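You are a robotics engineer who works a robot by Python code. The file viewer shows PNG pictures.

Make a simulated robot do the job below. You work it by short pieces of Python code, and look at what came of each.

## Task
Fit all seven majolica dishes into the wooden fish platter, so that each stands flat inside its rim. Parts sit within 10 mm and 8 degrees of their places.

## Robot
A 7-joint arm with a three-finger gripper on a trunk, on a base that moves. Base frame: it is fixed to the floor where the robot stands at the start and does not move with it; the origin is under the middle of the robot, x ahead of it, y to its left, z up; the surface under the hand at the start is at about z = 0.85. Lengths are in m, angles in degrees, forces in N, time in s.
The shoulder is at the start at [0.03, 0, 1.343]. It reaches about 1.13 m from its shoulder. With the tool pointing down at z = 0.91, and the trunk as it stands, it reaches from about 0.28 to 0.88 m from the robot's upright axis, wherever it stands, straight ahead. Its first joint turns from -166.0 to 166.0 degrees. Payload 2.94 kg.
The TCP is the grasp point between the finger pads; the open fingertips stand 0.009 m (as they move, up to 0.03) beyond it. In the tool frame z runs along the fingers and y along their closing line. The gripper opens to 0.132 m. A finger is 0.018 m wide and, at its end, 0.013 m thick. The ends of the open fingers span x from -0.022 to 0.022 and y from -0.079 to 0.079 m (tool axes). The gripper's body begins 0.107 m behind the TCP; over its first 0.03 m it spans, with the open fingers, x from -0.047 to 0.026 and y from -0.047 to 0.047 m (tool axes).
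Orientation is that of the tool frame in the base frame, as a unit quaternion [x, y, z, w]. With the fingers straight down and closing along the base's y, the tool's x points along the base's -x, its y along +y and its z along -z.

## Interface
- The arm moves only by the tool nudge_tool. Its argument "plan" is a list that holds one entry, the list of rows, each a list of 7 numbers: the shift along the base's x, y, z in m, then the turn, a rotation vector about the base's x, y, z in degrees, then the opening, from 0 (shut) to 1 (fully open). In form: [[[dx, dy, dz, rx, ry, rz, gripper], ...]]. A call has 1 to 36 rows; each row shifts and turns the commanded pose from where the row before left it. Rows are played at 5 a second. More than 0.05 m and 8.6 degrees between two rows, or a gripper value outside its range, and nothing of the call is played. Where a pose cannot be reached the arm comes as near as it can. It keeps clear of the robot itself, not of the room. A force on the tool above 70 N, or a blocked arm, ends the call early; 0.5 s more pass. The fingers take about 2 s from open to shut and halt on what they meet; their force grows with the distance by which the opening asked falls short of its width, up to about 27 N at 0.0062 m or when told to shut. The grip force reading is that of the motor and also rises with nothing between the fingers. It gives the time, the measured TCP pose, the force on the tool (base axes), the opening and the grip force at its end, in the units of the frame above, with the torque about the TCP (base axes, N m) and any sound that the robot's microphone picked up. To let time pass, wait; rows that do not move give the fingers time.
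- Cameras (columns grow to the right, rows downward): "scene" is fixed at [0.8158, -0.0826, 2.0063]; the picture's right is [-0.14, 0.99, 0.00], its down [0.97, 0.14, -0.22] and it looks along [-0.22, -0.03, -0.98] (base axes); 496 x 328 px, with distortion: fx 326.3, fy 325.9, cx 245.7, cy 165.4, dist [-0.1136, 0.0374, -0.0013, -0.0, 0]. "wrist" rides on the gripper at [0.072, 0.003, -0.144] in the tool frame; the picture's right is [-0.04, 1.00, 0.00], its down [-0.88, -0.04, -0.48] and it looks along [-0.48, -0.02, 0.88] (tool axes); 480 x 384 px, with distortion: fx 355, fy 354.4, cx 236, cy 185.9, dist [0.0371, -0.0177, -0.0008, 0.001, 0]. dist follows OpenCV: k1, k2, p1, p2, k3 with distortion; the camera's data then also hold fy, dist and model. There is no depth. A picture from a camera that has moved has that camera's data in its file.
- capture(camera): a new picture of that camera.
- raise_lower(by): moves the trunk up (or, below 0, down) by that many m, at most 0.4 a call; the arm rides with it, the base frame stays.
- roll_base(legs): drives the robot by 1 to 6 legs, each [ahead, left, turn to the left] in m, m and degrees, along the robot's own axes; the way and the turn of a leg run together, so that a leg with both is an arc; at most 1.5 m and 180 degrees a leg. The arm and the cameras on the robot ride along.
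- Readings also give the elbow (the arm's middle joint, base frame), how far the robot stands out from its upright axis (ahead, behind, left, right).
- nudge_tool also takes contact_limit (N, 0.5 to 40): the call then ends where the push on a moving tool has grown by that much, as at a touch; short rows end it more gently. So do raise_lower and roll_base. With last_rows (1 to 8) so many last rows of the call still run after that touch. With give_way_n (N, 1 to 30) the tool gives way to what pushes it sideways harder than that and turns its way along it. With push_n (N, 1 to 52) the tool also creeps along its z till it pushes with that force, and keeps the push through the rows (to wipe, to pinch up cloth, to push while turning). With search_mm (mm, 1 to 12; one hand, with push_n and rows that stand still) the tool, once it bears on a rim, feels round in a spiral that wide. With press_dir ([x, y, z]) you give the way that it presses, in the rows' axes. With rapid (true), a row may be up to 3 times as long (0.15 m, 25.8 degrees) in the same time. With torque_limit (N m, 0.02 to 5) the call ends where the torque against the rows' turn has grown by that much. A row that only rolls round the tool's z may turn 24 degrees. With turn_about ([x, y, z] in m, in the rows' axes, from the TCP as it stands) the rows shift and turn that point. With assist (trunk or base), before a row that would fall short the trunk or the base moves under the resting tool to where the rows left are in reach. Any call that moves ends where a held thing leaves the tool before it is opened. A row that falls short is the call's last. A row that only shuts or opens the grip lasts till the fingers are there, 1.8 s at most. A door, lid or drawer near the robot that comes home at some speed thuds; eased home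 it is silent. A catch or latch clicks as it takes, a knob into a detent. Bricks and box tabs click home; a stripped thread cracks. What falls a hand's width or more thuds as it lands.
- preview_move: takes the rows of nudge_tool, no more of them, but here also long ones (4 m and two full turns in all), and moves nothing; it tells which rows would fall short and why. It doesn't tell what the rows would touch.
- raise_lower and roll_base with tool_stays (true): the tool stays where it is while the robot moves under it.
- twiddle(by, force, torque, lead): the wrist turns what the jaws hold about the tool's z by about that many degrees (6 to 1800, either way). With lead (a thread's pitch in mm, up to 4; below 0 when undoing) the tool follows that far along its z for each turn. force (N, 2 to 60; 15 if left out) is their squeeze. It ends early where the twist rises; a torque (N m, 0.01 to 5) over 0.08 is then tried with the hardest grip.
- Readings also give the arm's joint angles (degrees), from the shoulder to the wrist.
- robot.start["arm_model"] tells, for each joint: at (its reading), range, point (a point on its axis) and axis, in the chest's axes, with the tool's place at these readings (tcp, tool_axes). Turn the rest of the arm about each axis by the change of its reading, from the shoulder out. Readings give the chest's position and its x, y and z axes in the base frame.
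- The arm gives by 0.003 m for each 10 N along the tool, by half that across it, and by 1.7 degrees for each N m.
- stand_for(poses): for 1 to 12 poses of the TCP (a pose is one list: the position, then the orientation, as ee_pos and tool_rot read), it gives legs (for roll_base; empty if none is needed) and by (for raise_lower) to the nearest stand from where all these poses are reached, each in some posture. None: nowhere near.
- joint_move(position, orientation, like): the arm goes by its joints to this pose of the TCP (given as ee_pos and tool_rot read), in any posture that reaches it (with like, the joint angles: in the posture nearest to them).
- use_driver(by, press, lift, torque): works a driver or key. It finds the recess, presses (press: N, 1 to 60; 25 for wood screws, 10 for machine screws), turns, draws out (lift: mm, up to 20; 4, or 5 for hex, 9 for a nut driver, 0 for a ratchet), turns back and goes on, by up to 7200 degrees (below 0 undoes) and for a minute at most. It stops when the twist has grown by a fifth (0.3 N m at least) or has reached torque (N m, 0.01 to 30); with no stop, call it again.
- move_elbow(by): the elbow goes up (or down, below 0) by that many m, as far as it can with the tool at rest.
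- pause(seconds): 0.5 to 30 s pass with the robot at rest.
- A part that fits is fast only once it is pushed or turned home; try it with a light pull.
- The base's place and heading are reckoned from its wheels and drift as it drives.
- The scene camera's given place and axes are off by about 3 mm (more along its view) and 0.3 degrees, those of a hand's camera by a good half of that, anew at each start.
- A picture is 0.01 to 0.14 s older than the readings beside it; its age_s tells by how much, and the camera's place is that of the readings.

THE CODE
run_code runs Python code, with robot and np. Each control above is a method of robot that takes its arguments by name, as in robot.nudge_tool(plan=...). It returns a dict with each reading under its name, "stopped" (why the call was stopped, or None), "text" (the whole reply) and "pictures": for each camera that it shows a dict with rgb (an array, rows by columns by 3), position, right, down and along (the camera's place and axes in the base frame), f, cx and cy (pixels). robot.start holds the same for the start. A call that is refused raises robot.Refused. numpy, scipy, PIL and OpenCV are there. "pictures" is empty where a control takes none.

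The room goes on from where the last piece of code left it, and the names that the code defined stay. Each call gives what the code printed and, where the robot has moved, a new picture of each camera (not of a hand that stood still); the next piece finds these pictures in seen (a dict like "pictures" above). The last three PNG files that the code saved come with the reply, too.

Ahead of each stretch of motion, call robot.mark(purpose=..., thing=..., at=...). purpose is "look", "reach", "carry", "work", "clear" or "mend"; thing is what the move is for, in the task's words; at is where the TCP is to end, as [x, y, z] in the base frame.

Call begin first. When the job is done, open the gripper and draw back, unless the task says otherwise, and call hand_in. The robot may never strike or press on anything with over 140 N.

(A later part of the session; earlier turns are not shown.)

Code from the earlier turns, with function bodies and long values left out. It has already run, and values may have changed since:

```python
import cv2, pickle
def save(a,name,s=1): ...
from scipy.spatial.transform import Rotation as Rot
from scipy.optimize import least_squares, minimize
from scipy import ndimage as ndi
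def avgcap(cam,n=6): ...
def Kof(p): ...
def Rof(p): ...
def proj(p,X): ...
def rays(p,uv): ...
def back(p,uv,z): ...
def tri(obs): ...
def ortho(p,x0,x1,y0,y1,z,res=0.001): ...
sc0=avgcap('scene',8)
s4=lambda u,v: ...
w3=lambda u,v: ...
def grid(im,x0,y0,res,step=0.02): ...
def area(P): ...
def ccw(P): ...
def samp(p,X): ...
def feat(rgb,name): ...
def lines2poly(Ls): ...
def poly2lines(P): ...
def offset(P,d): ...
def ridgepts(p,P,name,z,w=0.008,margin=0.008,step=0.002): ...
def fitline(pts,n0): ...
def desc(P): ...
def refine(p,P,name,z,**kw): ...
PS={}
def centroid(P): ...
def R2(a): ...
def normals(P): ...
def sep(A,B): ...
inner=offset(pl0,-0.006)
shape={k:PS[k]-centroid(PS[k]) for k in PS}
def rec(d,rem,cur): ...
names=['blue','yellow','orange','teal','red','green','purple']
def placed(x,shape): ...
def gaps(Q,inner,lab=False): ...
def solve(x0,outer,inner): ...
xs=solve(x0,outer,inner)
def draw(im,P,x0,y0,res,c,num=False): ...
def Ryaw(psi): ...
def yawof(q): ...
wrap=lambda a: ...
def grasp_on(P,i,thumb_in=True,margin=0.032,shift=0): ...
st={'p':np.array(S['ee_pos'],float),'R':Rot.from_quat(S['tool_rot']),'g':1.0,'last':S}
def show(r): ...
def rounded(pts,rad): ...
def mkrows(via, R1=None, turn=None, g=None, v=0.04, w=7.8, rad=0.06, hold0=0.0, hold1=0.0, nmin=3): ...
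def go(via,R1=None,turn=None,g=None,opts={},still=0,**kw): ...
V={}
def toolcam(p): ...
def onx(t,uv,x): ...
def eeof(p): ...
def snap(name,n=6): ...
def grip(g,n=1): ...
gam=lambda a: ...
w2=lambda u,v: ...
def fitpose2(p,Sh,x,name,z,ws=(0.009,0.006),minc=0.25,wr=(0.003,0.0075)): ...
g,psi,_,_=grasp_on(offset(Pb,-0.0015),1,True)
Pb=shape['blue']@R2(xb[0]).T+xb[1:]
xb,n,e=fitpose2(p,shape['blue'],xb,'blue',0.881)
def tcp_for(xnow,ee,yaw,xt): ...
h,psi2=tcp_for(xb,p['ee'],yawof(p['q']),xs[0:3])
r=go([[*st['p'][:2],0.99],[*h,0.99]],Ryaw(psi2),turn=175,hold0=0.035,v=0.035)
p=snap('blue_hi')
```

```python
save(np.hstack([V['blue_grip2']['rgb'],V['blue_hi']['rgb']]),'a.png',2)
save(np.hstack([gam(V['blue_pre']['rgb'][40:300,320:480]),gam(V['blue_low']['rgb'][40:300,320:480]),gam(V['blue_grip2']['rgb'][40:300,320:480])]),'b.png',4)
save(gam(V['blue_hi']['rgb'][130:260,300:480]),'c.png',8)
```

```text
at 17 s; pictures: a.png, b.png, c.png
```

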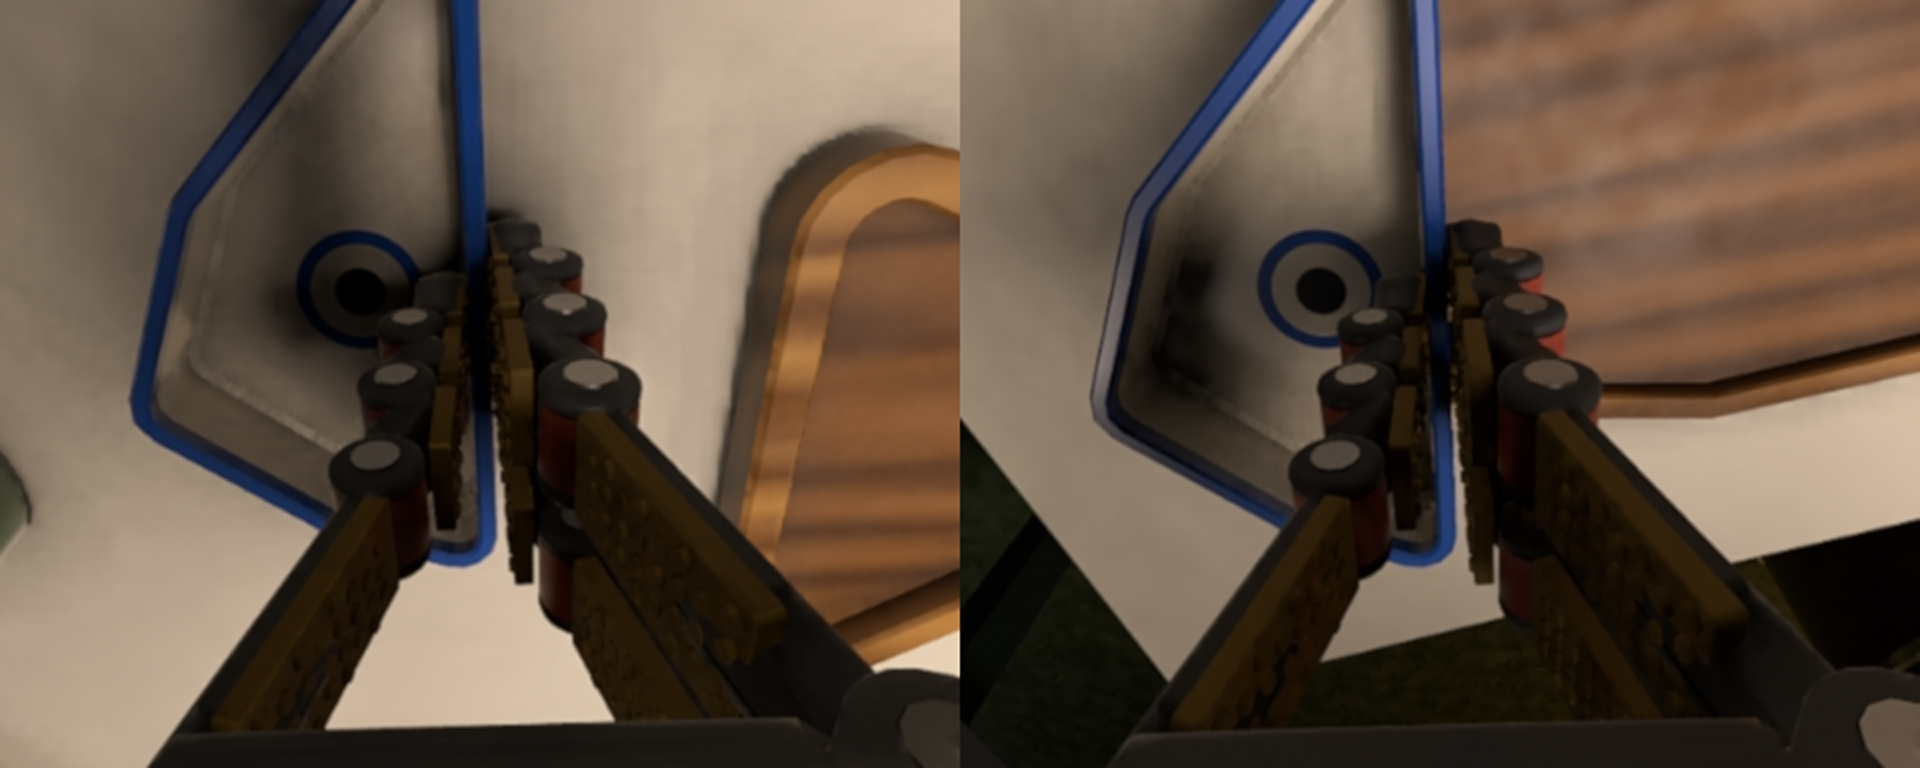

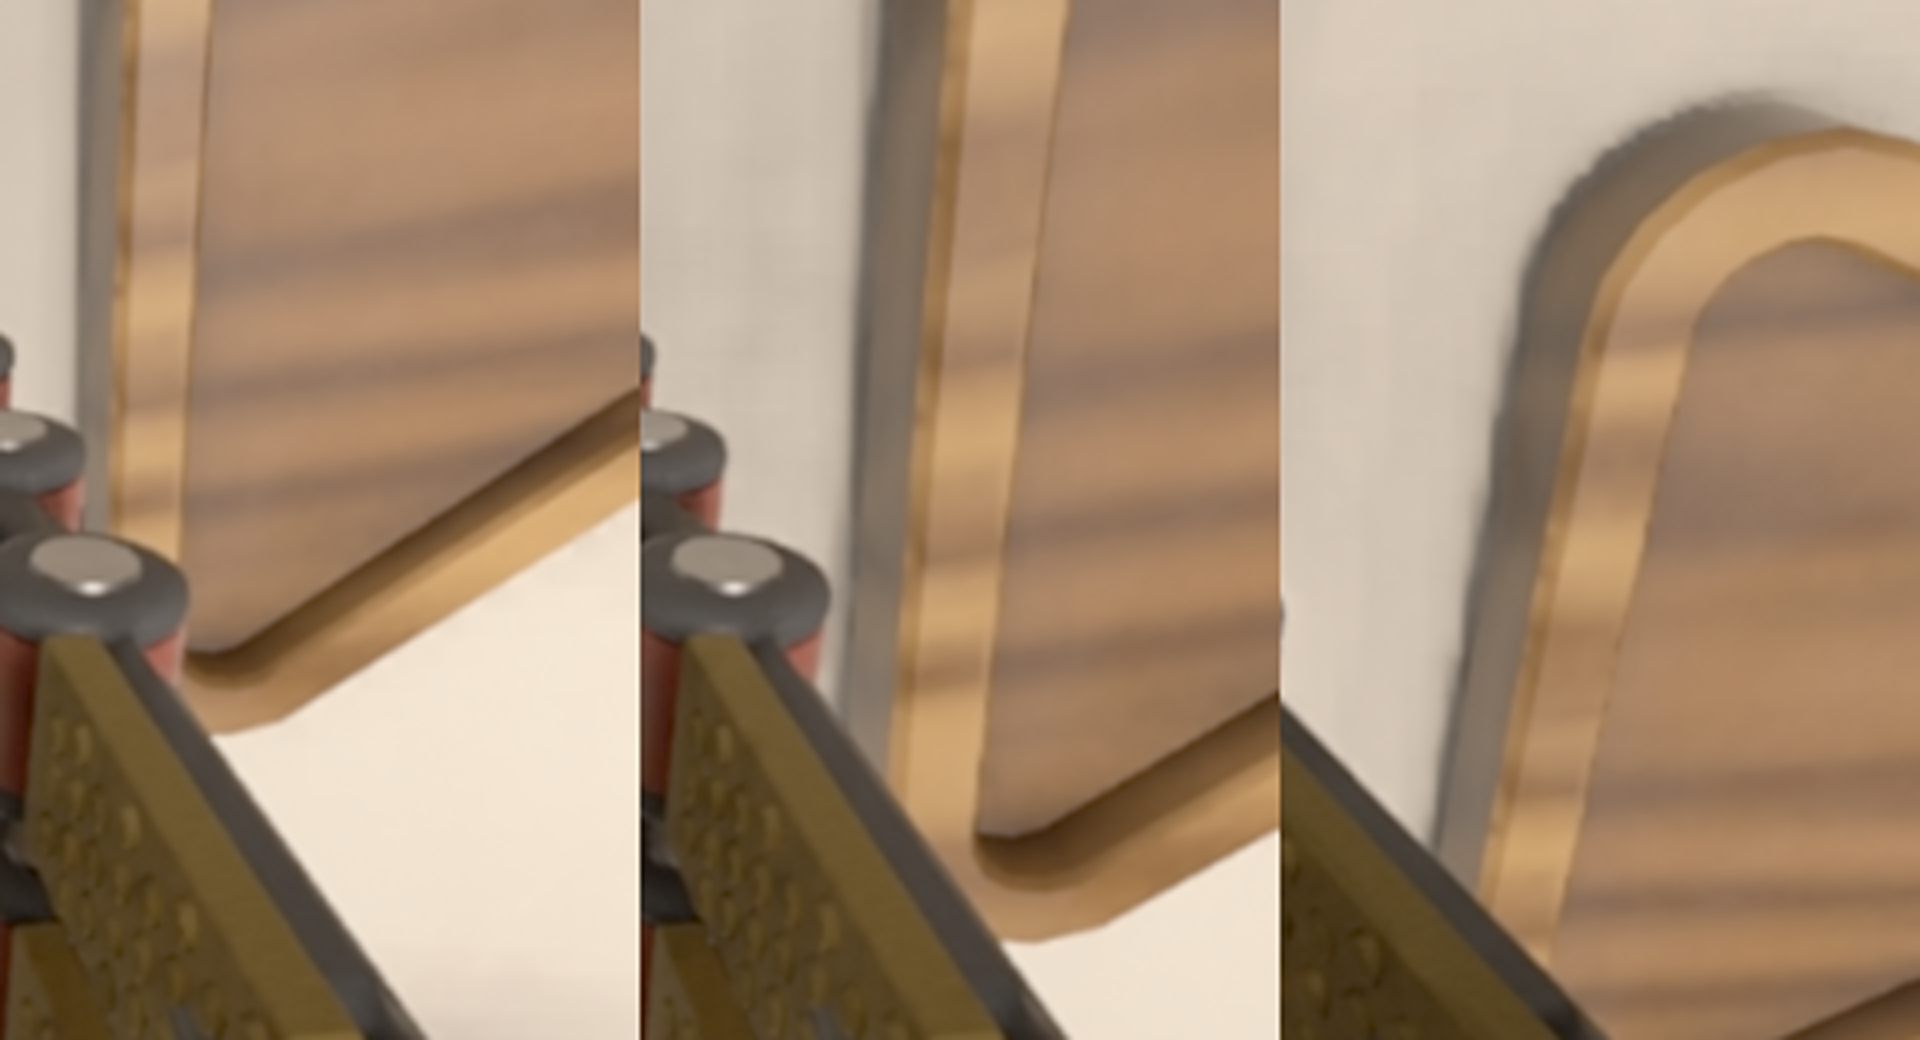

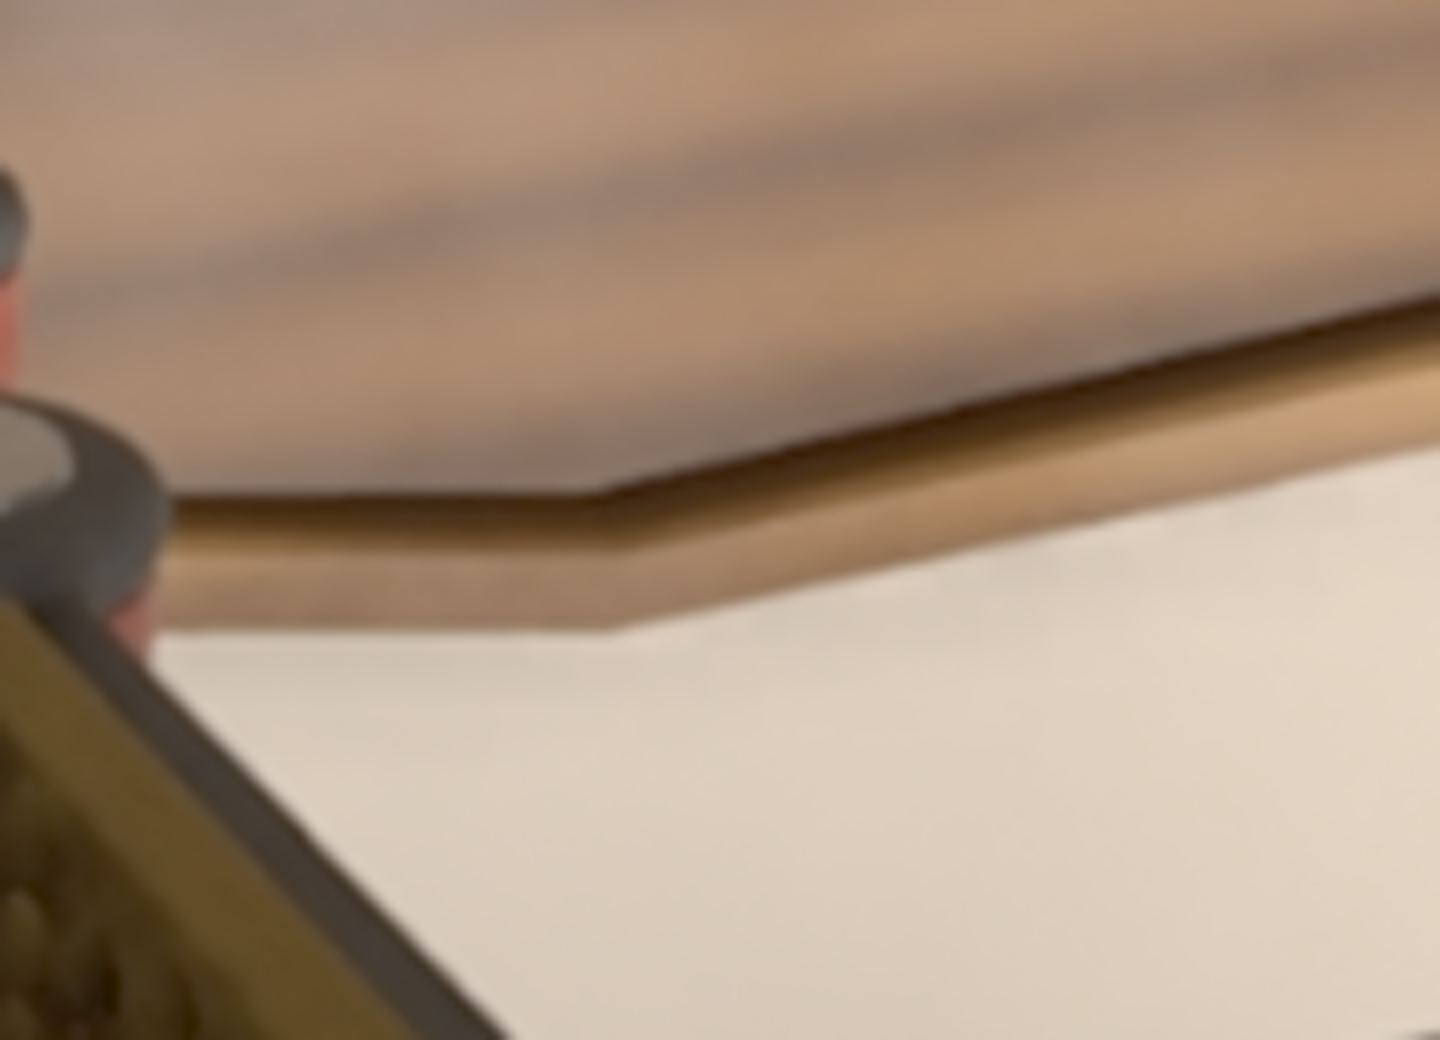

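```python
def profile(p,P,i,z,o,m=0.015,fr=None):
    a,b=P[i],P[(i+1)%len(P)]; L=np.linalg.norm(b-a); t=(b-a)/L; n=np.array([t[1],-t[0]])
    ss=np.arange(m,L-m,0.001) if fr is None else np.arange(fr[0]*L,fr[1]*L,0.001)
    XY=a+ss[:,None,None]*t+o[None,:,None]*n
    return samp(p,np.concatenate([XY,np.full(XY.shape[:2]+(1,),z)],-1)),ss
def plotprof(pr,o,title):
    im=np.full((260,380,3),255,np.uint8); X=lambda v:(v-o[0])/(o[-1]-o[0])*379
    for v in np.arange(-0.02,0.03,0.005):
        cv2.line(im,(int(X(v)),0),(int(X(v)),259),(120,120,120) if abs(v)<1e-6 else (215,215,215),1)
    for c,cc in enumerate([(255,0,0),(0,160,0),(0,0,255)]):
        cv2.polylines(im,[np.c_[X(o),259-pr[:,c]].astype(np.int32)],False,cc,1,cv2.LINE_AA)
    cv2.polylines(im,[np.c_[X(o),250-2*(0.78*pr[:,0]-pr[:,2])].astype(np.int32)],False,(0,0,0),1,cv2.LINE_AA)
    cv2.putText(im,title,(5,15),0,0.5,(0,0,0),1); im[:,0]=0; im[0]=0; return im
o=np.arange(-0.015,0.0251,0.00025)
ims=[plotprof(profile(sc0,inner,i,0.862,o)[0].mean(0),o,'edge %d'%i) for i in range(15)]
save(np.vstack([np.hstack(ims[j*5:j*5+5]) for j in range(3)]),'a.png')
ims=[]
for k in ['blue_pre','blue_low','blue_grip2']:
    im=grid(ortho(V[k],0.37,0.58,-0.23,-0.09,0.862,0.00025),0.37,-0.23,0.00025); draw(im,inner,0.37,-0.23,0.00025,(0,255,255)); ims.append(im)
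save(np.hstack(ims),'b.png')
im=grid(ortho(V['blue_hi'],0.39,0.47,0.02,0.2,0.862,0.00015),0.39,0.02,0.00015); draw(im,inner,0.39,0.02,0.00015,(0,255,255)); save(im,'c.png')
```

```text
at 17 s; pictures: a.png, b.png, c.png
```

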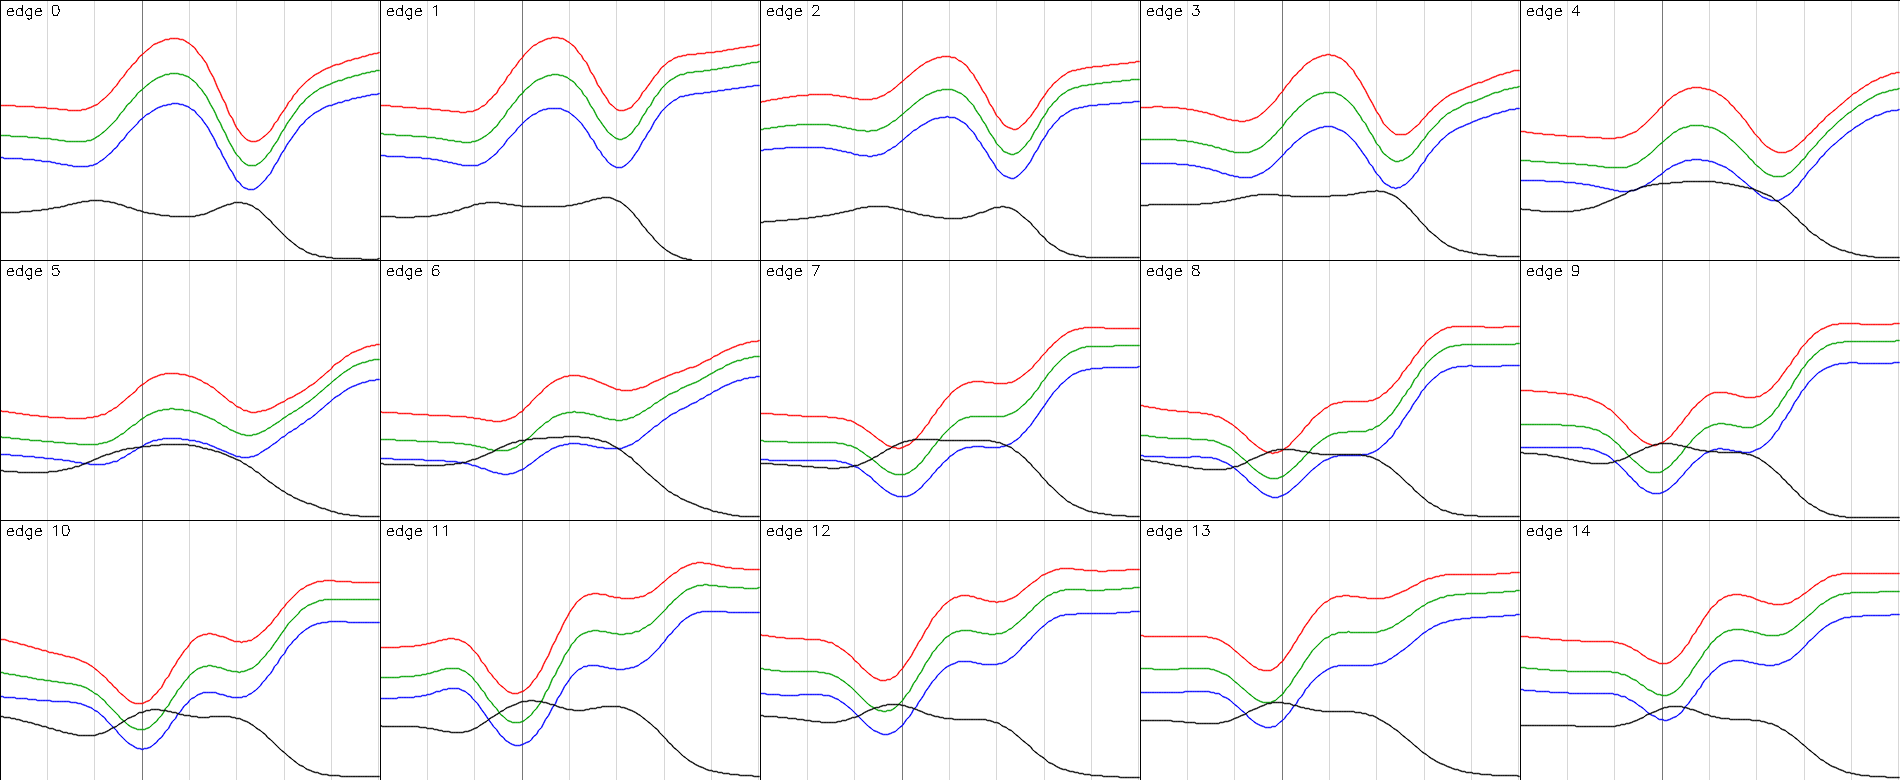

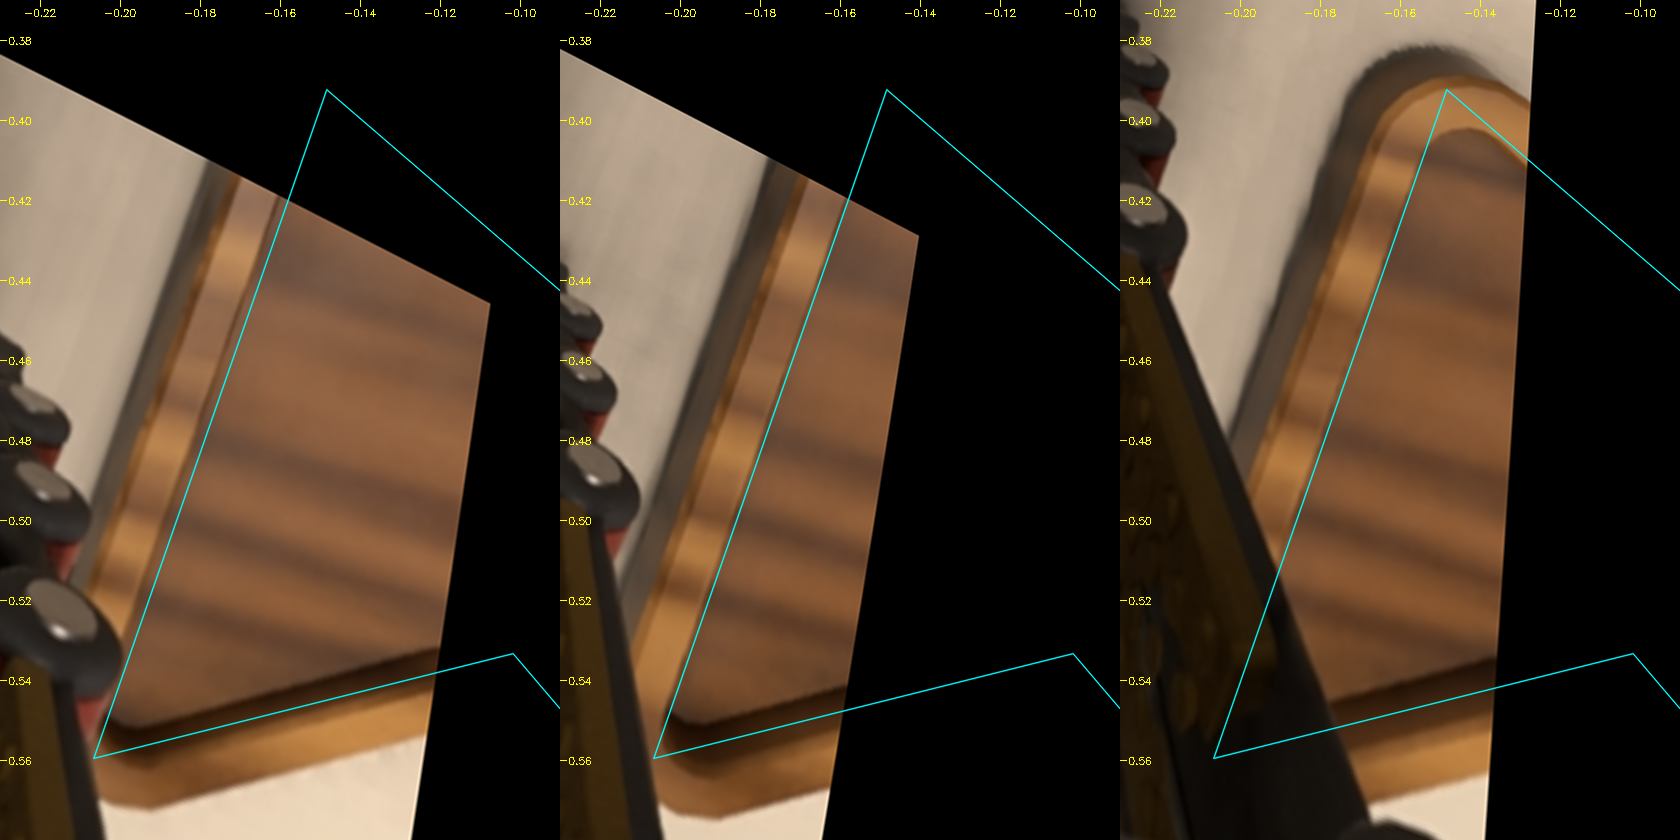

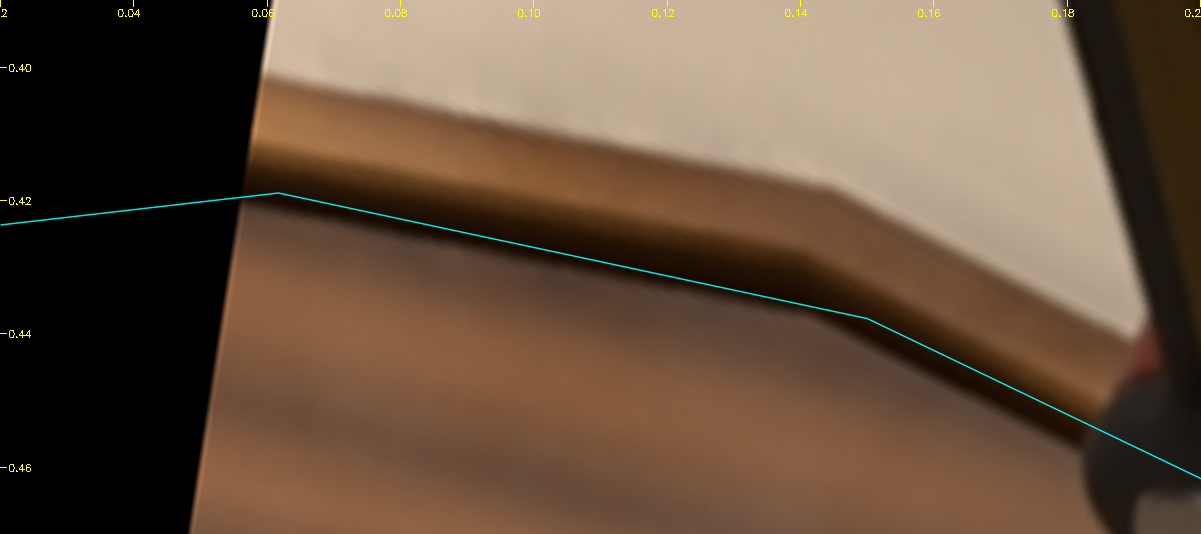

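```python
def edgepts(p,P,i,z,fr,lo,hi,fun,sign,sm=2,step=0.001):
    a,b=P[i],P[(i+1)%len(P)]; L=np.linalg.norm(b-a); t=(b-a)/L; n=np.array([t[1],-t[0]])
    o=np.arange(lo,hi,0.0001); pr,ss=profile(p,P,i,z,o,fr=fr); f=fun(pr)
    gr=sign*ndi.gaussian_filter1d(ndi.gaussian_filter1d(f,sm,axis=0,mode='nearest'),3,axis=1,order=1,mode='nearest')
    out=[]
    for s,g_ in list(zip(ss,gr))[2:-2:2]:
        k=np.argmax(g_); l=k; r=k
        while l>0 and g_[l]>g_[k]*0.5: l-=1
        while r<len(o)-1 and g_[r]>g_[k]*0.5: r+=1
        if l==0 or r==len(o)-1: continue
        w=np.maximum(g_[l:r+1]-g_[k]*0.5,0); out.append(a+s*t+n*(w@o[l:r+1])/w.sum())
    return np.array(out).reshape(-1,2)
chro=lambda c:0.75*c[...,0]-c[...,2]; lum=lambda c:c@np.array([.3,.59,.11])
ZT=0.866
views=[('blue_pre',14,(0.2,0.68)),('blue_low',14,(0.2,0.8)),('blue_low2',14,(0.14,0.5)),('blue_grip2',14,(0.14,0.55)),('blue_pre',0,(0.17,0.76)),('blue_low',0,(0.15,0.4)),('blue_grip2',0,(0.36,0.6)),('blue_hi',10,(0.15,0.95)),('blue_hi',9,(0.62,1.0))]
o=np.arange(-0.02,0.0051,0.0001); ims=[]
for k,i,fr in views:
    p=V[k]; pts=edgepts(p,inner,i,ZT,fr,0.008,0.021,chro if i==14 else lum,-1 if i==14 else 1)
    n,d=fitline(pts,normals(inner)[0][i]); c=pts-np.outer(pts@n-d,n)
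    XY=c[:,None,:]+o[None,:,None]*n; pr=samp(p,np.concatenate([XY,np.full(XY.shape[:2]+(1,),ZT)],-1)).mean(0)
    tn=(d-p['position'][:2]@n)/(p['position'][2]-ZT); m=(inner[i]+inner[(i+1)%15])/2
    print(k,i,len(pts),'tan %.2f'%tn,'ang %.2f'%np.degrees(np.arctan2(n[1],n[0])),'sil off %.1f'%((c.mean(0)@normals(inner)[0][i]-normals(inner)[1][i])*1000))
    im=cv2.resize(plotprof(pr*1.2,o,'%s %d tan %.2f'%(k,i,tn)),(625,330)); ims.append(im)
save(np.vstack([np.hstack(ims[j*3:j*3+3]) for j in range(3)]),'a.png')
```

```text
blue_pre 14 41 tan -0.28 ang -109.52 sil off 17.0
blue_low 14 52 tan -0.40 ang -109.53 sil off 15.8
blue_low2 14 30 tan -0.46 ang -109.68 sil off 16.1
blue_grip2 14 35 tan -0.46 ang -109.68 sil off 16.2
blue_pre 0 30 tan 0.84 ang 15.09 sil off 11.9
blue_low 0 12 tan 1.15 ang 14.90 sil off 13.8
blue_grip2 0 11 tan 1.47 ang 14.82 sil off 14.8
blue_hi 10 35 tan 0.74 ang 168.64 sil off 14.7
blue_hi 9 15 tan 0.63 ang 152.81 sil off 12.2
at 17 s; pictures: a.png
```

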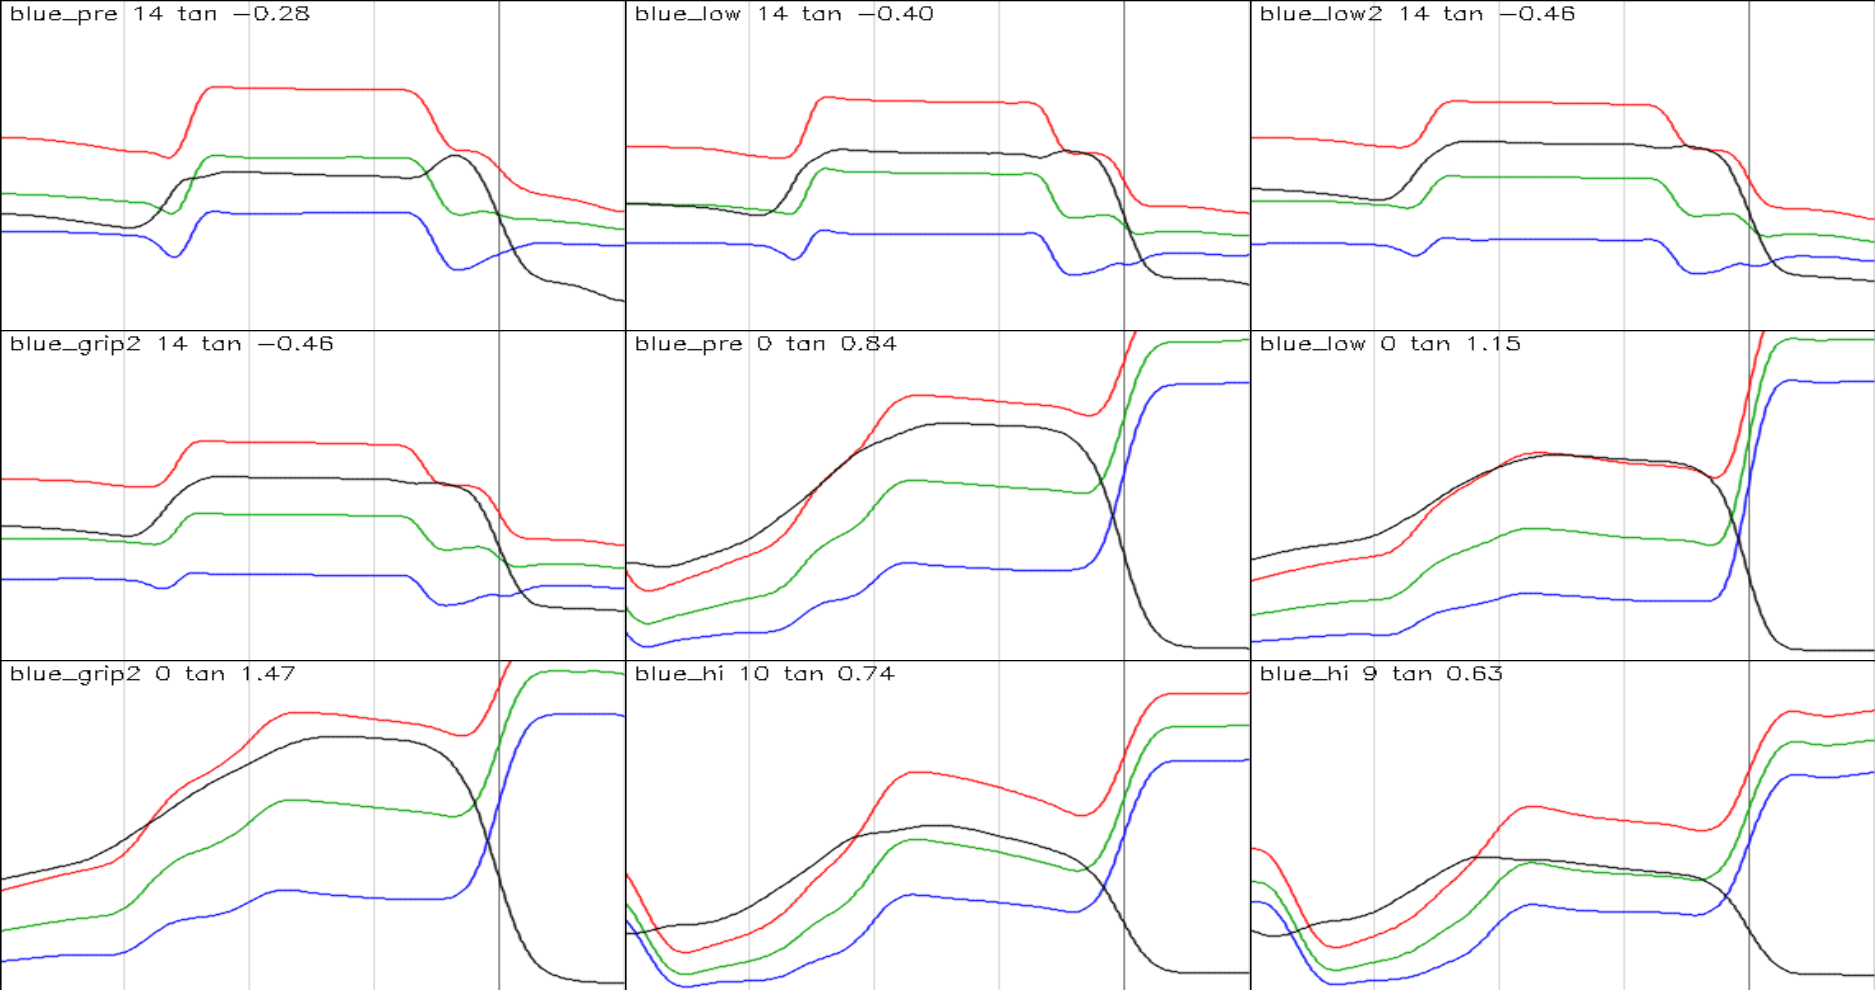

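```python
from scipy.special import erf
from scipy.sparse import lil_matrix
lin=lambda c:(np.maximum(c,0)/255)**2.2
cB,cC,cD,hD,hA=0.0015,0.0113,0.0133,0.002,0.011
def scene_rim(p,P,z=ZT,edges=range(15),sig=0.0021,gamma=1.0):
    out={}; o=np.arange(-0.010,0.0215,0.0005); tot=0
    for i in edges:
        a,b=P[i],P[(i+1)%15]; L=np.linalg.norm(b-a); t=(b-a)/L; n=np.array([t[1],-t[0]])
        m0=0.022 if i in(0,14) else 0.012 if i in (1,13) else 0.007; m1=0.022 if i in(13,14) else 0.012 if i in (0,12) else 0.007
        pr,ss=profile(p,P,i,z,o,fr=(m0/L,1-m1/L)); pr=(np.maximum(pr,0)/255)**gamma; tn=((a-p['position'][:2])@n)/(p['position'][2]-z)
        e=[min(-hA*tn,-cB*tn),cB,cC,cD-hD*tn]; pts=[]
        for idx in np.array_split(np.arange(len(ss)),max(3,len(ss)//8)):
            y=pr[idx].mean(0); tc=y[-1]/y[-1].max(); best=[]; ds=np.arange(-0.004,0.0041,0.0001)
            for d in ds:
                H=[0.5*(1+erf((o-d-x)/sig/2**.5)) for x in e]
                Bs=[1-H[0],H[0]-H[1],H[1]-H[2],H[2]-H[3]]
                A=[np.outer(b_,np.eye(3)[c]).ravel() for b_ in (Bs[0],Bs[2]) for c in range(3)]
                wc=np.array([1,.62,.3])**gamma
                A+=[np.outer(Bs[1],wc).ravel(),np.outer(Bs[3],wc).ravel(),np.outer(H[3],tc).ravel()]
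                if i<7: A+=[np.outer(np.cumsum(H[3]),tc).ravel(),np.outer(np.cumsum(np.cumsum(H[3])),tc).ravel()]
                A=np.array(A).T; c=np.linalg.lstsq(A,y.ravel(),rcond=None)[0]; best.append(((A@c-y.ravel())**2).sum())
            k=np.argmin(best); tot+=best[k]; pts.append(a+ss[idx].mean()*t+n*ds[k])
        out[i]=np.array(pts)
    return out,tot
for gm in [1,2.2]:
    for sg in [0.0017,0.0021,0.0025]:
        out,tot=scene_rim(sc0,inner,sig=sg,gamma=gm); n,d=normals(inner); print(gm,sg,round(tot,3),np.round([np.mean(out[i]@n[i]-d[i])*1000 for i in out],1))
```

```text
1 0.0017 4.352 [-2.  -2.5 -1.2 -1.1 -1.6 -2.  -1.3  0.2 -0.8 -0.8 -0.2 -0.2 -1.3 -1.4
  0.8]
1 0.0021 2.182 [-2.  -2.5 -1.2 -1.1 -1.7 -1.9 -1.3  0.2 -1.  -1.  -0.3 -0.2 -1.4 -1.5
  0.7]
1 0.0025 2.128 [-2.  -2.6 -1.2 -1.2 -1.8 -2.1 -1.4  0.1 -1.1 -1.1 -0.4 -0.3 -1.5 -1.5
  0.6]
2.2 0.0017 4.126 [-2.3 -2.7 -1.5 -1.2 -1.9 -2.2 -0.9  0.8 -0.2 -0.2  0.3  0.4 -0.8 -0.9
  1.2]
2.2 0.0021 2.895 [-2.3 -2.7 -1.5 -1.3 -1.9 -2.3 -1.   0.7 -0.4 -0.3  0.2  0.3 -1.  -1.
  1.1]
2.2 0.0025 3.228 [-2.3 -2.8 -1.5 -1.3 -2.  -2.4 -1.2  0.6 -0.5 -0.5  0.1  0.2 -1.1 -1.2
  1. ]
at 17 s; pictures: none, as the robot has not moved
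```

```python
PAR={}; PRI={}; OBS={}
def addp(k,v,sd,mu=None):
    PAR[k]=np.array(v,float).ravel(); PRI[k]=(PAR[k].copy() if mu is None else np.array(mu,float).ravel(),np.broadcast_to(np.array(sd,float),PAR[k].shape).copy())
rad=np.radians
addp('sc',np.zeros(6),[.003,.003,.006]+[rad(.3)]*3); addp('he',np.zeros(6),[.0018]*3+[rad(.2)]*3)
addp('zr',[0.880],0.01); addp('zfl',[0.8515],0.01); addp('zt',[0.866],0.01); addp('dz',[0.007],0.004); addp('plat',inner,0.02)
for k in names: addp('sh_'+k,shape[k],0.01); addp('fl_'+k,[0,0],0.005); addp('po_'+k+'0',[0,*centroid(PS[k])],[0.05,0.02,0.02])
V['sc0']=sc0
def cam(name,P=None):
    P=PAR if P is None else P; p=V[name]
    if 'Rm' not in p: p['Rm']=Rof(p); p['Rt']=Rot.from_quat(p['q']).as_matrix() if 'q' in p else None
    R=p['Rm']; c=np.array(p['position'],float); rod=lambda v:cv2.Rodrigues(np.array(v,float))[0]
    if name.startswith('sc'): c=c+P['sc'][:3]; R=R@rod(P['sc'][3:]).T
    else:
        Rt=p['Rt']; c=c+Rt@P['he'][:3]; R=R@rod(Rt@P['he'][3:]).T
        if 'v_'+name in P: c=c+P['v_'+name][:3]; R=R@rod(P['v_'+name][3:]).T
    q=dict(p); q.update(position=c,right=R[0],down=R[1],along=R[2],Rm=R); return q
def addview(name):
    if not name.startswith('sc') and 'v_'+name not in PAR: addp('v_'+name,np.zeros(6),[.0005]*3+[rad(.08)]*3)
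def camdirs(q,X):
    c=(X-q['position'])@q['Rm'].T; return c/c[:,2:]
def ends(pts,n0,q,z):
    n,d=fitline(pts,n0); r=pts@n-d; pts=pts[np.abs(r)<max(3*1.48*np.median(np.abs(r)),0.0003)]
    t=np.array([-n[1],n[0]]); s=pts@t; e=np.array([n*d+t*(s.mean()+k*s.std()) for k in(-1,1)])
    return camdirs(q,np.c_[e,[z,z]]),np.linalg.norm(np.r_[e.mean(0),z]-q['position']),len(pts)
GM={}
def gmask(w):
    # where the gripper hides the wrist picture, for an opening w
    m=np.zeros((384,480),np.uint8); s=(w-0.0047)/0.0273
    Lc=np.array([(204,132),(234,132),(234,200),(230,266),(214,290),(172,384),(72,384),(162,250),(162,222),(177,190),(187,155)]); Lo=np.array([(177,133),(212,132),(211,200),(192,265),(178,285),(135,384),(52,384),(120,255),(118,222),(141,186),(156,155)])
    Rc=np.array([(241,107),(272,107),(294,124),(306,155),(324,190),(324,212),(400,305),(440,334),(480,334),(480,384),(290,384),(268,312),(251,294),(241,180)]); Ro=np.array([(268,104),(301,104),(326,122),(344,152),(370,186),(370,212),(425,305),(448,330),(480,330),(480,384),(332,384),(305,304),(290,288),(267,180)])
    if w>0.1:
        for P in [[(0,185),(60,152),(102,152),(108,195),(78,255),(45,280),(15,325),(48,384),(0,384)],[(385,112),(480,112),(480,384),(412,384),(420,335),(435,285),(372,205)]]: cv2.fillPoly(m,[np.array(P,np.int32)],1)
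    else:
        for A,B in[(Lc,Lo),(Rc,Ro)]: cv2.fillPoly(m,[np.round(A+(B-A)*s).astype(np.int32)],1)
    m[357:]=1; m[:3]=1; m[:,:3]=1; m[:,-3:]=1
    return ndi.distance_transform_edt(m==0)
def visible(name,q,pts,z,clear=7):
    uv=proj(q,np.c_[pts[:,:2],np.full(len(pts),z)]); H,W=q['rgb'].shape[:2]
    ok=(uv[:,0]>3)&(uv[:,0]<W-4)&(uv[:,1]>3)&(uv[:,1]<H-4)
    if not name.startswith('sc'):
        if name not in GM: GM[name]=gmask(q['w'])
        ok&=ndi.map_coordinates(GM[name],[uv[:,1],uv[:,0]],order=1)>clear
    return ok
def zof(inst,P=None): P=PAR if P is None else P; return P['zr'][0]+(P['dz'][0] if inst.startswith('P') else 0)
def poly(k,inst,P=None):
    P=PAR if P is None else P; x=P['po_'+k+inst]; return P['sh_'+k].reshape(-1,2)@R2(x[0]).T+x[1:]
def obs_dish(name,k,inst,edges=None,w=0.0075):
    addview(name); q=cam(name); z=zof(inst); P=poly(k,inst); sc=name.startswith('sc'); R=ridgepts(q,P,k,z,w=0.009 if sc else w,step=0.0015); cnt=[]
    for i,r in enumerate(R):
        OBS.pop((name,k,inst,i),None)
        if edges is not None and i not in edges: cnt.append(0); continue
        r=r[visible(name,q,r,z)]
        if not sc: r=r[(r[:,3]>0.2)&(r[:,2]>0.003)&(r[:,2]<0.0085)]
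        cnt.append(len(r))
        if len(r)<7: continue
        D,dist,m=ends(r[:,:2],normals(P)[0][i],q,z)
        OBS[(name,k,inst,i)]=(D,(0.0006 if sc else 0.00012+0.002*dist**2)*max(1,(20/m)**.5))
    return cnt
def obs_flower(name,k,inst):
    addview(name); q=cam(name); z=PAR['zfl'][0]+zof(inst)-PAR['zr'][0]; x=PAR['po_'+k+inst]; c=x[1:]+R2(x[0])@PAR['fl_'+k]
    g=np.array([(a,b) for a in np.arange(-.019,.0191,.001) for b in np.arange(0,.0191,.001) if a*a+b*b<.019**2])
    def f(c):
        A=lum(samp(q,np.c_[np.r_[c+g,c-g],np.full(2*len(g),z)])) if k=='blue' else feat(samp(q,np.c_[np.r_[c+g,c-g],np.full(2*len(g),z)]),k)
        return 1-np.corrcoef(A[:len(g)],A[len(g):])[0,1]
    c0=min([c+[a,b] for a in np.arange(-.004,.0041,.002) for b in np.arange(-.006,.0061,.002)],key=f)
    s=minimize(f,c0,method='Nelder-Mead',options=dict(initial_simplex=[c0,c0+[.001,0],c0+[0,.001]],xatol=2e-5,fatol=1e-4))
    if s.fun<0.15:
        dist=np.linalg.norm(np.r_[s.x,z]-q['position']); OBS[(name,k,inst,'fl')]=(camdirs(q,np.array([[*s.x,z]])),0.0003 if name.startswith('sc') else 0.0001+0.001*dist**2)
    return np.round(s.x,4),round(s.fun,3)
RIM={'A':(0,-hA),'B':(cB,0),'C':(cC,0),'D':(cD,-hD)}
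def obs_rim(name,i,fr,types,w=0.004):
    addview(name); q=cam(name); P=PAR['plat'].reshape(-1,2); z=PAR['zt'][0]; n,d=normals(P); tn=(d[i]-q['position'][:2]@n[i])/(q['position'][2]-z); cnt=[]
    for ty in types:
        key=ty
        if ty=='S': key='C' if tn>1 else 'D'
        o=RIM[key][0]+RIM[key][1]*tn; fun,sg={'A':(lum,-1),'B':(lambda c:c[...,0],1),'C':(lum,-1),'D':(chro,-1),'S':(lum,1)}[ty]
        pts=edgepts(q,P,i,z,fr,o-w,o+w,fun,sg); pts=pts[visible(name,q,pts,z,3)]; cnt.append(len(pts))
        OBS.pop((name,'plat',key,i),None)
        if len(pts)<5: continue
        D,dist,m=ends(pts,n[i],q,z); OBS[(name,'plat',key,i)]=(D,(0.0002+0.002*dist**2)*max(1,(15/m)**.5))
    return cnt
def resid(P,keys=None):
    C={}; N={}; out={}
    for key in (OBS if keys is None else keys):
        D,sd=OBS[key]; name,k,inst,i=key
        if name not in C: C[name]=cam(name,P)
        q=C[name]; d=D@q['Rm']; c=q['position']
        if k=='plat': z=P['zt'][0]+RIM[inst][1]+(P['hA'][0] if inst=='A' else 0)
        elif i=='fl': z=P['zfl'][0]+zof(inst,P)-P['zr'][0]
        else: z=zof(inst,P)
        X=c[:2]+d[:,:2]*((z-c[2])/d[:,2:])
        if k=='plat':
            if k not in N: N[k]=normals(P['plat'].reshape(-1,2))
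            r=X@N[k][0][i]-N[k][1][i]-RIM[inst][0]-(P['scb'][0 if i<7 else 1] if name.startswith('sc') else 0)
        elif i=='fl': x=P['po_'+k+inst]; r=X[0]-x[1:]-R2(x[0])@P['fl_'+k]
        else:
            if (k,inst) not in N: N[k,inst]=normals(poly(k,inst,P))
            r=X@N[k,inst][0][i]-N[k,inst][1][i]
        out[key]=r/sd
    return out
addp('hA',[0],0.002); addp('scb',[0,0],0.0004)
def deps(key):
    name,k,inst,i=key; s={'sc'} if name.startswith('sc') else {'he','v_'+name}
    return s|({'plat','zt','hA','scb'} if k=='plat' else {'po_'+k+inst,'dz'}|({'zfl','fl_'+k} if i=='fl' else {'zr','sh_'+k}))
def BA(it=6,verbose=True):
    global COV,IDX
    IDX={}; n=0
    for k in PAR: IDX[k]=slice(n,n+len(PAR[k])); n+=len(PAR[k])
    sd=np.concatenate([PRI[k][1] for k in PAR]); mu=np.concatenate([PRI[k][0] for k in PAR]); dp={key:deps(key) for key in OBS}
    for _ in range(it):
        r0=resid(PAR); row={}; m=0
        for key in r0: row[key]=slice(m,m+2); m+=2
        J=np.zeros((m,n))
        for k in PAR:
            keys=[key for key in OBS if k in dp[key]]
            if not keys: continue
            for j in range(len(PAR[k])):
                old=PAR[k][j]; PAR[k][j]+=1e-6; r1=resid(PAR,keys); PAR[k][j]=old
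                for key in keys: J[row[key],IDX[k].start+j]=(r1[key]-r0[key])/1e-6
        r=np.concatenate(list(r0.values())); w=1/(1+(r/2.5)**2); x=np.concatenate(list(PAR.values())); Js=J*sd
        H=Js.T@(Js*w[:,None])+np.eye(n); dx=-np.linalg.solve(H,Js.T@(w*r)+(x-mu)/sd)*sd
        for k in PAR: PAR[k]=PAR[k]+dx[IDX[k]]
    COV=np.linalg.inv(H)*np.outer(sd,sd); r0=resid(PAR); r=np.concatenate(list(r0.values()))
    if verbose:
        print('rms',round(float(np.sqrt(np.mean(r**2))),2),len(r),'bad',[(k,np.round(v*OBS[k][1]*1000,1).tolist()) for k,v in r0.items() if np.abs(v).max()>3.5])
        e=np.sqrt(np.diag(COV)); sc_=np.array([1000]*3+[57.3]*3)
        print({k:(np.round(PAR[k],4).tolist(),np.round(e[IDX[k]]*1000,1).tolist()) for k in['zr','zfl','zt','dz','hA','scb']})
        for k in ['sc','he']+[k for k in PAR if k.startswith('v_')][-verbose:]: print(k,np.round(PAR[k]*sc_,2))
def scene_plat():
    q=cam('sc0'); P=PAR['plat'].reshape(-1,2); z=PAR['zt'][0]; out,_=scene_rim(q,P,z,sig=0.0023,gamma=1.3); n,d=normals(P)
    for i in out: OBS[('sc0','plat','B',i)]=(ends(out[i]+n[i]*cB,n[i],q,z)[0],0.0004)
for k in names: print(k,obs_dish('sc0',k,'0'),obs_flower('sc0',k,'0'))
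for k in ['green','blue','yellow','teal']: print(k,obs_flower('start',k,'0'))
scene_plat()
addp('po_blue1',[rad(4.1),0.3784,-0.2755],[.1,.02,.02]); addp('po_blue2',[rad(5.76),0.3781,-0.2773],[.1,.02,.02]); addp('po_blue3',[rad(5.5),0.3776,-0.2770],[.1,.02,.02])
BA(4,1)
```

```text
blue [22, 91, 43, 32, 31] (array([ 0.4304, -0.2907]), np.float64(0.012))
yellow [28, 34, 56, 62, 53] (array([ 0.5582, -0.5701]), np.float64(0.075))
orange [40, 25, 69, 51, 42] (array([ 0.757 , -0.2064]), np.float64(0.124))
teal [63, 62, 26, 13, 63] (array([ 0.6576, -0.3862]), np.float64(0.014))
red [34, 42, 53, 94] (array([0.839 , 0.3039]), np.float64(0.082))
green [32, 54, 57, 61] (array([ 0.3579, -0.4465]), np.float64(0.055))
purple [41, 43, 90, 53] (array([0.8274, 0.1159]), np.float64(0.02))
green (array([ 0.3577, -0.4521]), np.float64(0.01))
blue (array([ 0.4303, -0.2951]), np.float64(0.003))
yellow (array([ 0.5593, -0.5762]), np.float64(0.004))
teal (array([ 0.6585, -0.3908]), np.float64(0.003))
rms 0.04 116 bad []
{'zr': ([0.8796], [5.9]), 'zfl': ([0.8527], [3.2]), 'zt': ([0.8656], [8.7]), 'dz': ([0.007], [4.0]), 'hA': ([0.0], [2.0]), 'scb': ([-0.0, 0.0], [0.4, 0.4])}
sc [ 0.12 -0.11  3.12 -0.13 -0.01  0.09]
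he [-0.09  0.55  0.29 -0.07 -0.04  0.01]
v_start [ 0.01  0.04 -0.02  0.01 -0.01 -0.  ]
at 17 s; pictures: none, as the robot has not moved
```

```python
for rep in range(2):
    c=[obs_dish('start',k,'0') for k in ['green','blue','yellow','teal','orange']]
    c+=[obs_dish('blue_pre','blue','0'),obs_dish('blue_low2','blue','1'),obs_dish('blue_grip2','blue','2'),obs_dish('blue_grip','blue','3')]
    OBS[('blue_pre','blue','0','fl')]=(camdirs(cam('blue_pre'),back(cam('blue_pre'),w3(555,349),0.85)),0.0003)
    for k,i,fr in views: c.append(obs_rim(k,i,fr,'BD' if i==14 else 'AS',w=0.005 if rep==0 else 0.003))
    for k in names: obs_dish('sc0',k,'0')
    scene_plat()
    BA(5,8 if rep else 0)
print(c)
for k in names: print(k,desc(poly(k,'0')))
inn=PAR['plat'].reshape(-1,2); print(desc(inn)); print(np.round(inn,4))
```

```text
rms 0.82 224 bad [(('sc0', 'plat', 'B', 0), [3.8, -0.2])]
{'zr': ([0.8817], [1.8]), 'zfl': ([0.855], [1.9]), 'zt': ([0.8683], [1.8]), 'dz': ([0.007], [4.0]), 'hA': ([0.0008], [0.4]), 'scb': ([0.0001, 0.0005], [0.4, 0.3])}
sc [-1.24  1.71  3.75 -0.23 -0.01  0.25]
he [ 0.73 -1.78  0.57 -0.07 -0.29 -0.14]
v_start [-0.32  0.44  0.04  0.05  0.01  0.03]
v_blue_pre [-0.2   0.65  0.25  0.01  0.04  0.06]
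v_blue_low2 [-0.06 -0.16  0.16 -0.03  0.01 -0.  ]
v_blue_grip2 [ 0.58 -0.73  0.51 -0.01 -0.15 -0.05]
v_blue_grip [ 0.    0.   -0.71  0.03  0.    0.  ]
v_blue_low [-0.1  -0.27 -0.11 -0.02  0.02 -0.02]
v_blue_hi [ 0.15  0.08 -0.19  0.02 -0.04  0.01]
[[31, 50, 56, 60], [19, 47, 31, 32, 33], [28, 34, 57, 62, 54], [63, 62, 27, 12, 63], [27, 0, 26, 47, 40], [3, 86, 31, 32, 13], [7, 82, 32, 32, 15], [0, 24, 32, 32, 27], [3, 32, 0, 23, 33], [39, 39], [49, 49], [29, 28], [33, 33], [11, 2], [3, 2], [0, 9], [32, 32], [16, 16]]
blue  <0:163.4> 44.8 <1:67.6> 170.8 <2:45.9> 89.1 <3:158.6> 59.0 <4:104.3> 60.6  A=89.1
yellow  <0:79.5> 55.6 <1:163.3> 60.2 <2:114.8> 105.1 <3:69.3> 112.9 <4:113.1> 98.4  A=113.6
orange  <0:161.5> 70.7 <1:101.8> 53.6 <2:105.9> 120.9 <3:93.1> 97.3 <4:77.6> 79.2  A=107.2
teal  <0:86.0> 116.7 <1:73.9> 112.6 <2:115.5> 49.9 <3:163.0> 28.6 <4:101.5> 112.8  A=109.0
red  <0:64.0> 71.9 <1:124.8> 74.7 <2:125.0> 105.6 <3:46.2> 178.5  A=90.0
green  <0:111.4> 62.4 <1:93.8> 100.3 <2:88.1> 109.6 <3:66.7> 111.4  A=87.3
purple  <0:118.8> 74.0 <1:119.5> 84.6 <2:66.1> 165.8 <3:55.6> 102.6  A=97.4
 <0:61.8> 105.8 <1:237.5> 78.0 <2:162.7> 78.6 <3:161.2> 93.7 <4:164.2> 84.3 <5:162.2> 68.8 <6:158.2> 63.4 <7:104.7> 60.3 <8:163.8> 69.5 <9:160.9> 91.9 <10:164.5> 88.3 <11:162.7> 71.3 <12:166.3> 76.8 <13:243.5> 89.4 <14:65.9> 166.8  A=787.3
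[[ 0.5481 -0.2077]
 [ 0.5317 -0.1032]
 [ 0.5902 -0.0517]
 [ 0.631   0.0155]
 [ 0.6512  0.107 ]
 [ 0.6464  0.1911]
 [ 0.6215  0.2553]
 [ 0.5783  0.3017]
 [ 0.5252  0.2732]
 [ 0.4756  0.2245]
 [ 0.4346  0.1422]
 [ 0.4179  0.0555]
 [ 0.4258 -0.0154]
 [ 0.4522 -0.0875]
 [ 0.3907 -0.1525]]
at 17 s; pictures: none, as the robot has not moved
```

```python
for key in [k for k in OBS if k[1]=='plat' and k[3]==0]: OBS.pop(key)
P=PAR['plat'].reshape(-1,2); P[0]=[0.5625,-0.2128]; P[1]=[0.5335,-0.1025]
scene_plat(); BA(3,0); scene_plat(); BA(3,0)
def overlay(name,items=(),s=3,plat=True,q=None,crop=None,g=0.75):
    q=cam(name) if q is None else q
    im=np.clip(cv2.resize(255*(np.clip(q['rgb'],0,255)/255)**g,None,fx=s,fy=s,interpolation=cv2.INTER_CUBIC),0,255).astype(np.uint8); items=list(items)
    if plat:
        P=PAR['plat'].reshape(-1,2)
        for ty,c in [('A',(0,255,255)),('D',(255,255,255))]: items.append((np.c_[offset(P,RIM[ty][0]),np.full(15,PAR['zt'][0]+RIM[ty][1]+(PAR['hA'][0] if ty=='A' else 0))],c))
    for X,c in items:
        for i in range(len(X)):
            a,b=X[i],X[(i+1)%len(X)]
            for u in (proj(q,np.linspace(a,b,int(np.linalg.norm(b-a)/(0.006 if name.startswith('sc') else 0.002))+2))+.5)*s-.5:
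                if 0<u[0]<im.shape[1] and 0<u[1]<im.shape[0]: cv2.circle(im,tuple(np.round(u*16).astype(int).tolist()),16,c,-1,cv2.LINE_AA,4)
    return im if crop is None else im[crop[0]*s:crop[1]*s,crop[2]*s:crop[3]*s]
print([obs_rim(k,i,fr,'AS',w=0.004) for k,i,fr in views if i==0]); BA(4,7)
inn=PAR['plat'].reshape(-1,2); print(desc(inn))
save(np.hstack([overlay(k,s=4,crop=(40,350,330,480)) for k in['blue_pre','blue_low','blue_grip2']]),'a.png')
save(overlay('blue_hi'),'b.png')
```

```text
[[31, 30], [12, 11], [12, 11]]
rms 0.49 232 bad []
{'zr': ([0.8816], [1.8]), 'zfl': ([0.8549], [1.9]), 'zt': ([0.8705], [1.8]), 'dz': ([0.007], [4.0]), 'hA': ([-0.0004], [0.2]), 'scb': ([0.0, 0.0], [0.4, 0.3])}
sc [-1.32  1.43  2.51 -0.26 -0.01  0.2 ]
he [ 0.64 -1.21  0.5  -0.03 -0.21 -0.1 ]
v_start [-0.05  0.27  0.02  0.04 -0.04  0.01]
v_blue_pre [-0.01  0.21  0.43  0.   -0.    0.01]
v_blue_low2 [-0.02 -0.05  0.12 -0.01  0.    0.  ]
v_blue_grip2 [-0.09  0.03  0.15 -0.01  0.01  0.01]
v_blue_grip [ 0.   -0.   -0.82  0.03  0.    0.  ]
v_blue_low [ 0.1  -0.47  0.08 -0.03 -0.02 -0.03]
v_blue_hi [ 0.13  0.05 -0.01  0.01 -0.02  0.01]
 <0:55.6> 109.2 <1:243.4> 82.1 <2:163.0> 78.0 <3:161.2> 93.4 <4:164.2> 83.8 <5:162.3> 68.7 <6:158.1> 63.8 <7:104.7> 59.8 <8:163.9> 69.2 <9:161.0> 91.1 <10:164.3> 89.4 <11:162.6> 71.3 <12:166.3> 76.5 <13:243.6> 89.9 <14:65.8> 177.3  A=789.0
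at 17 s; pictures: a.png, b.png
```

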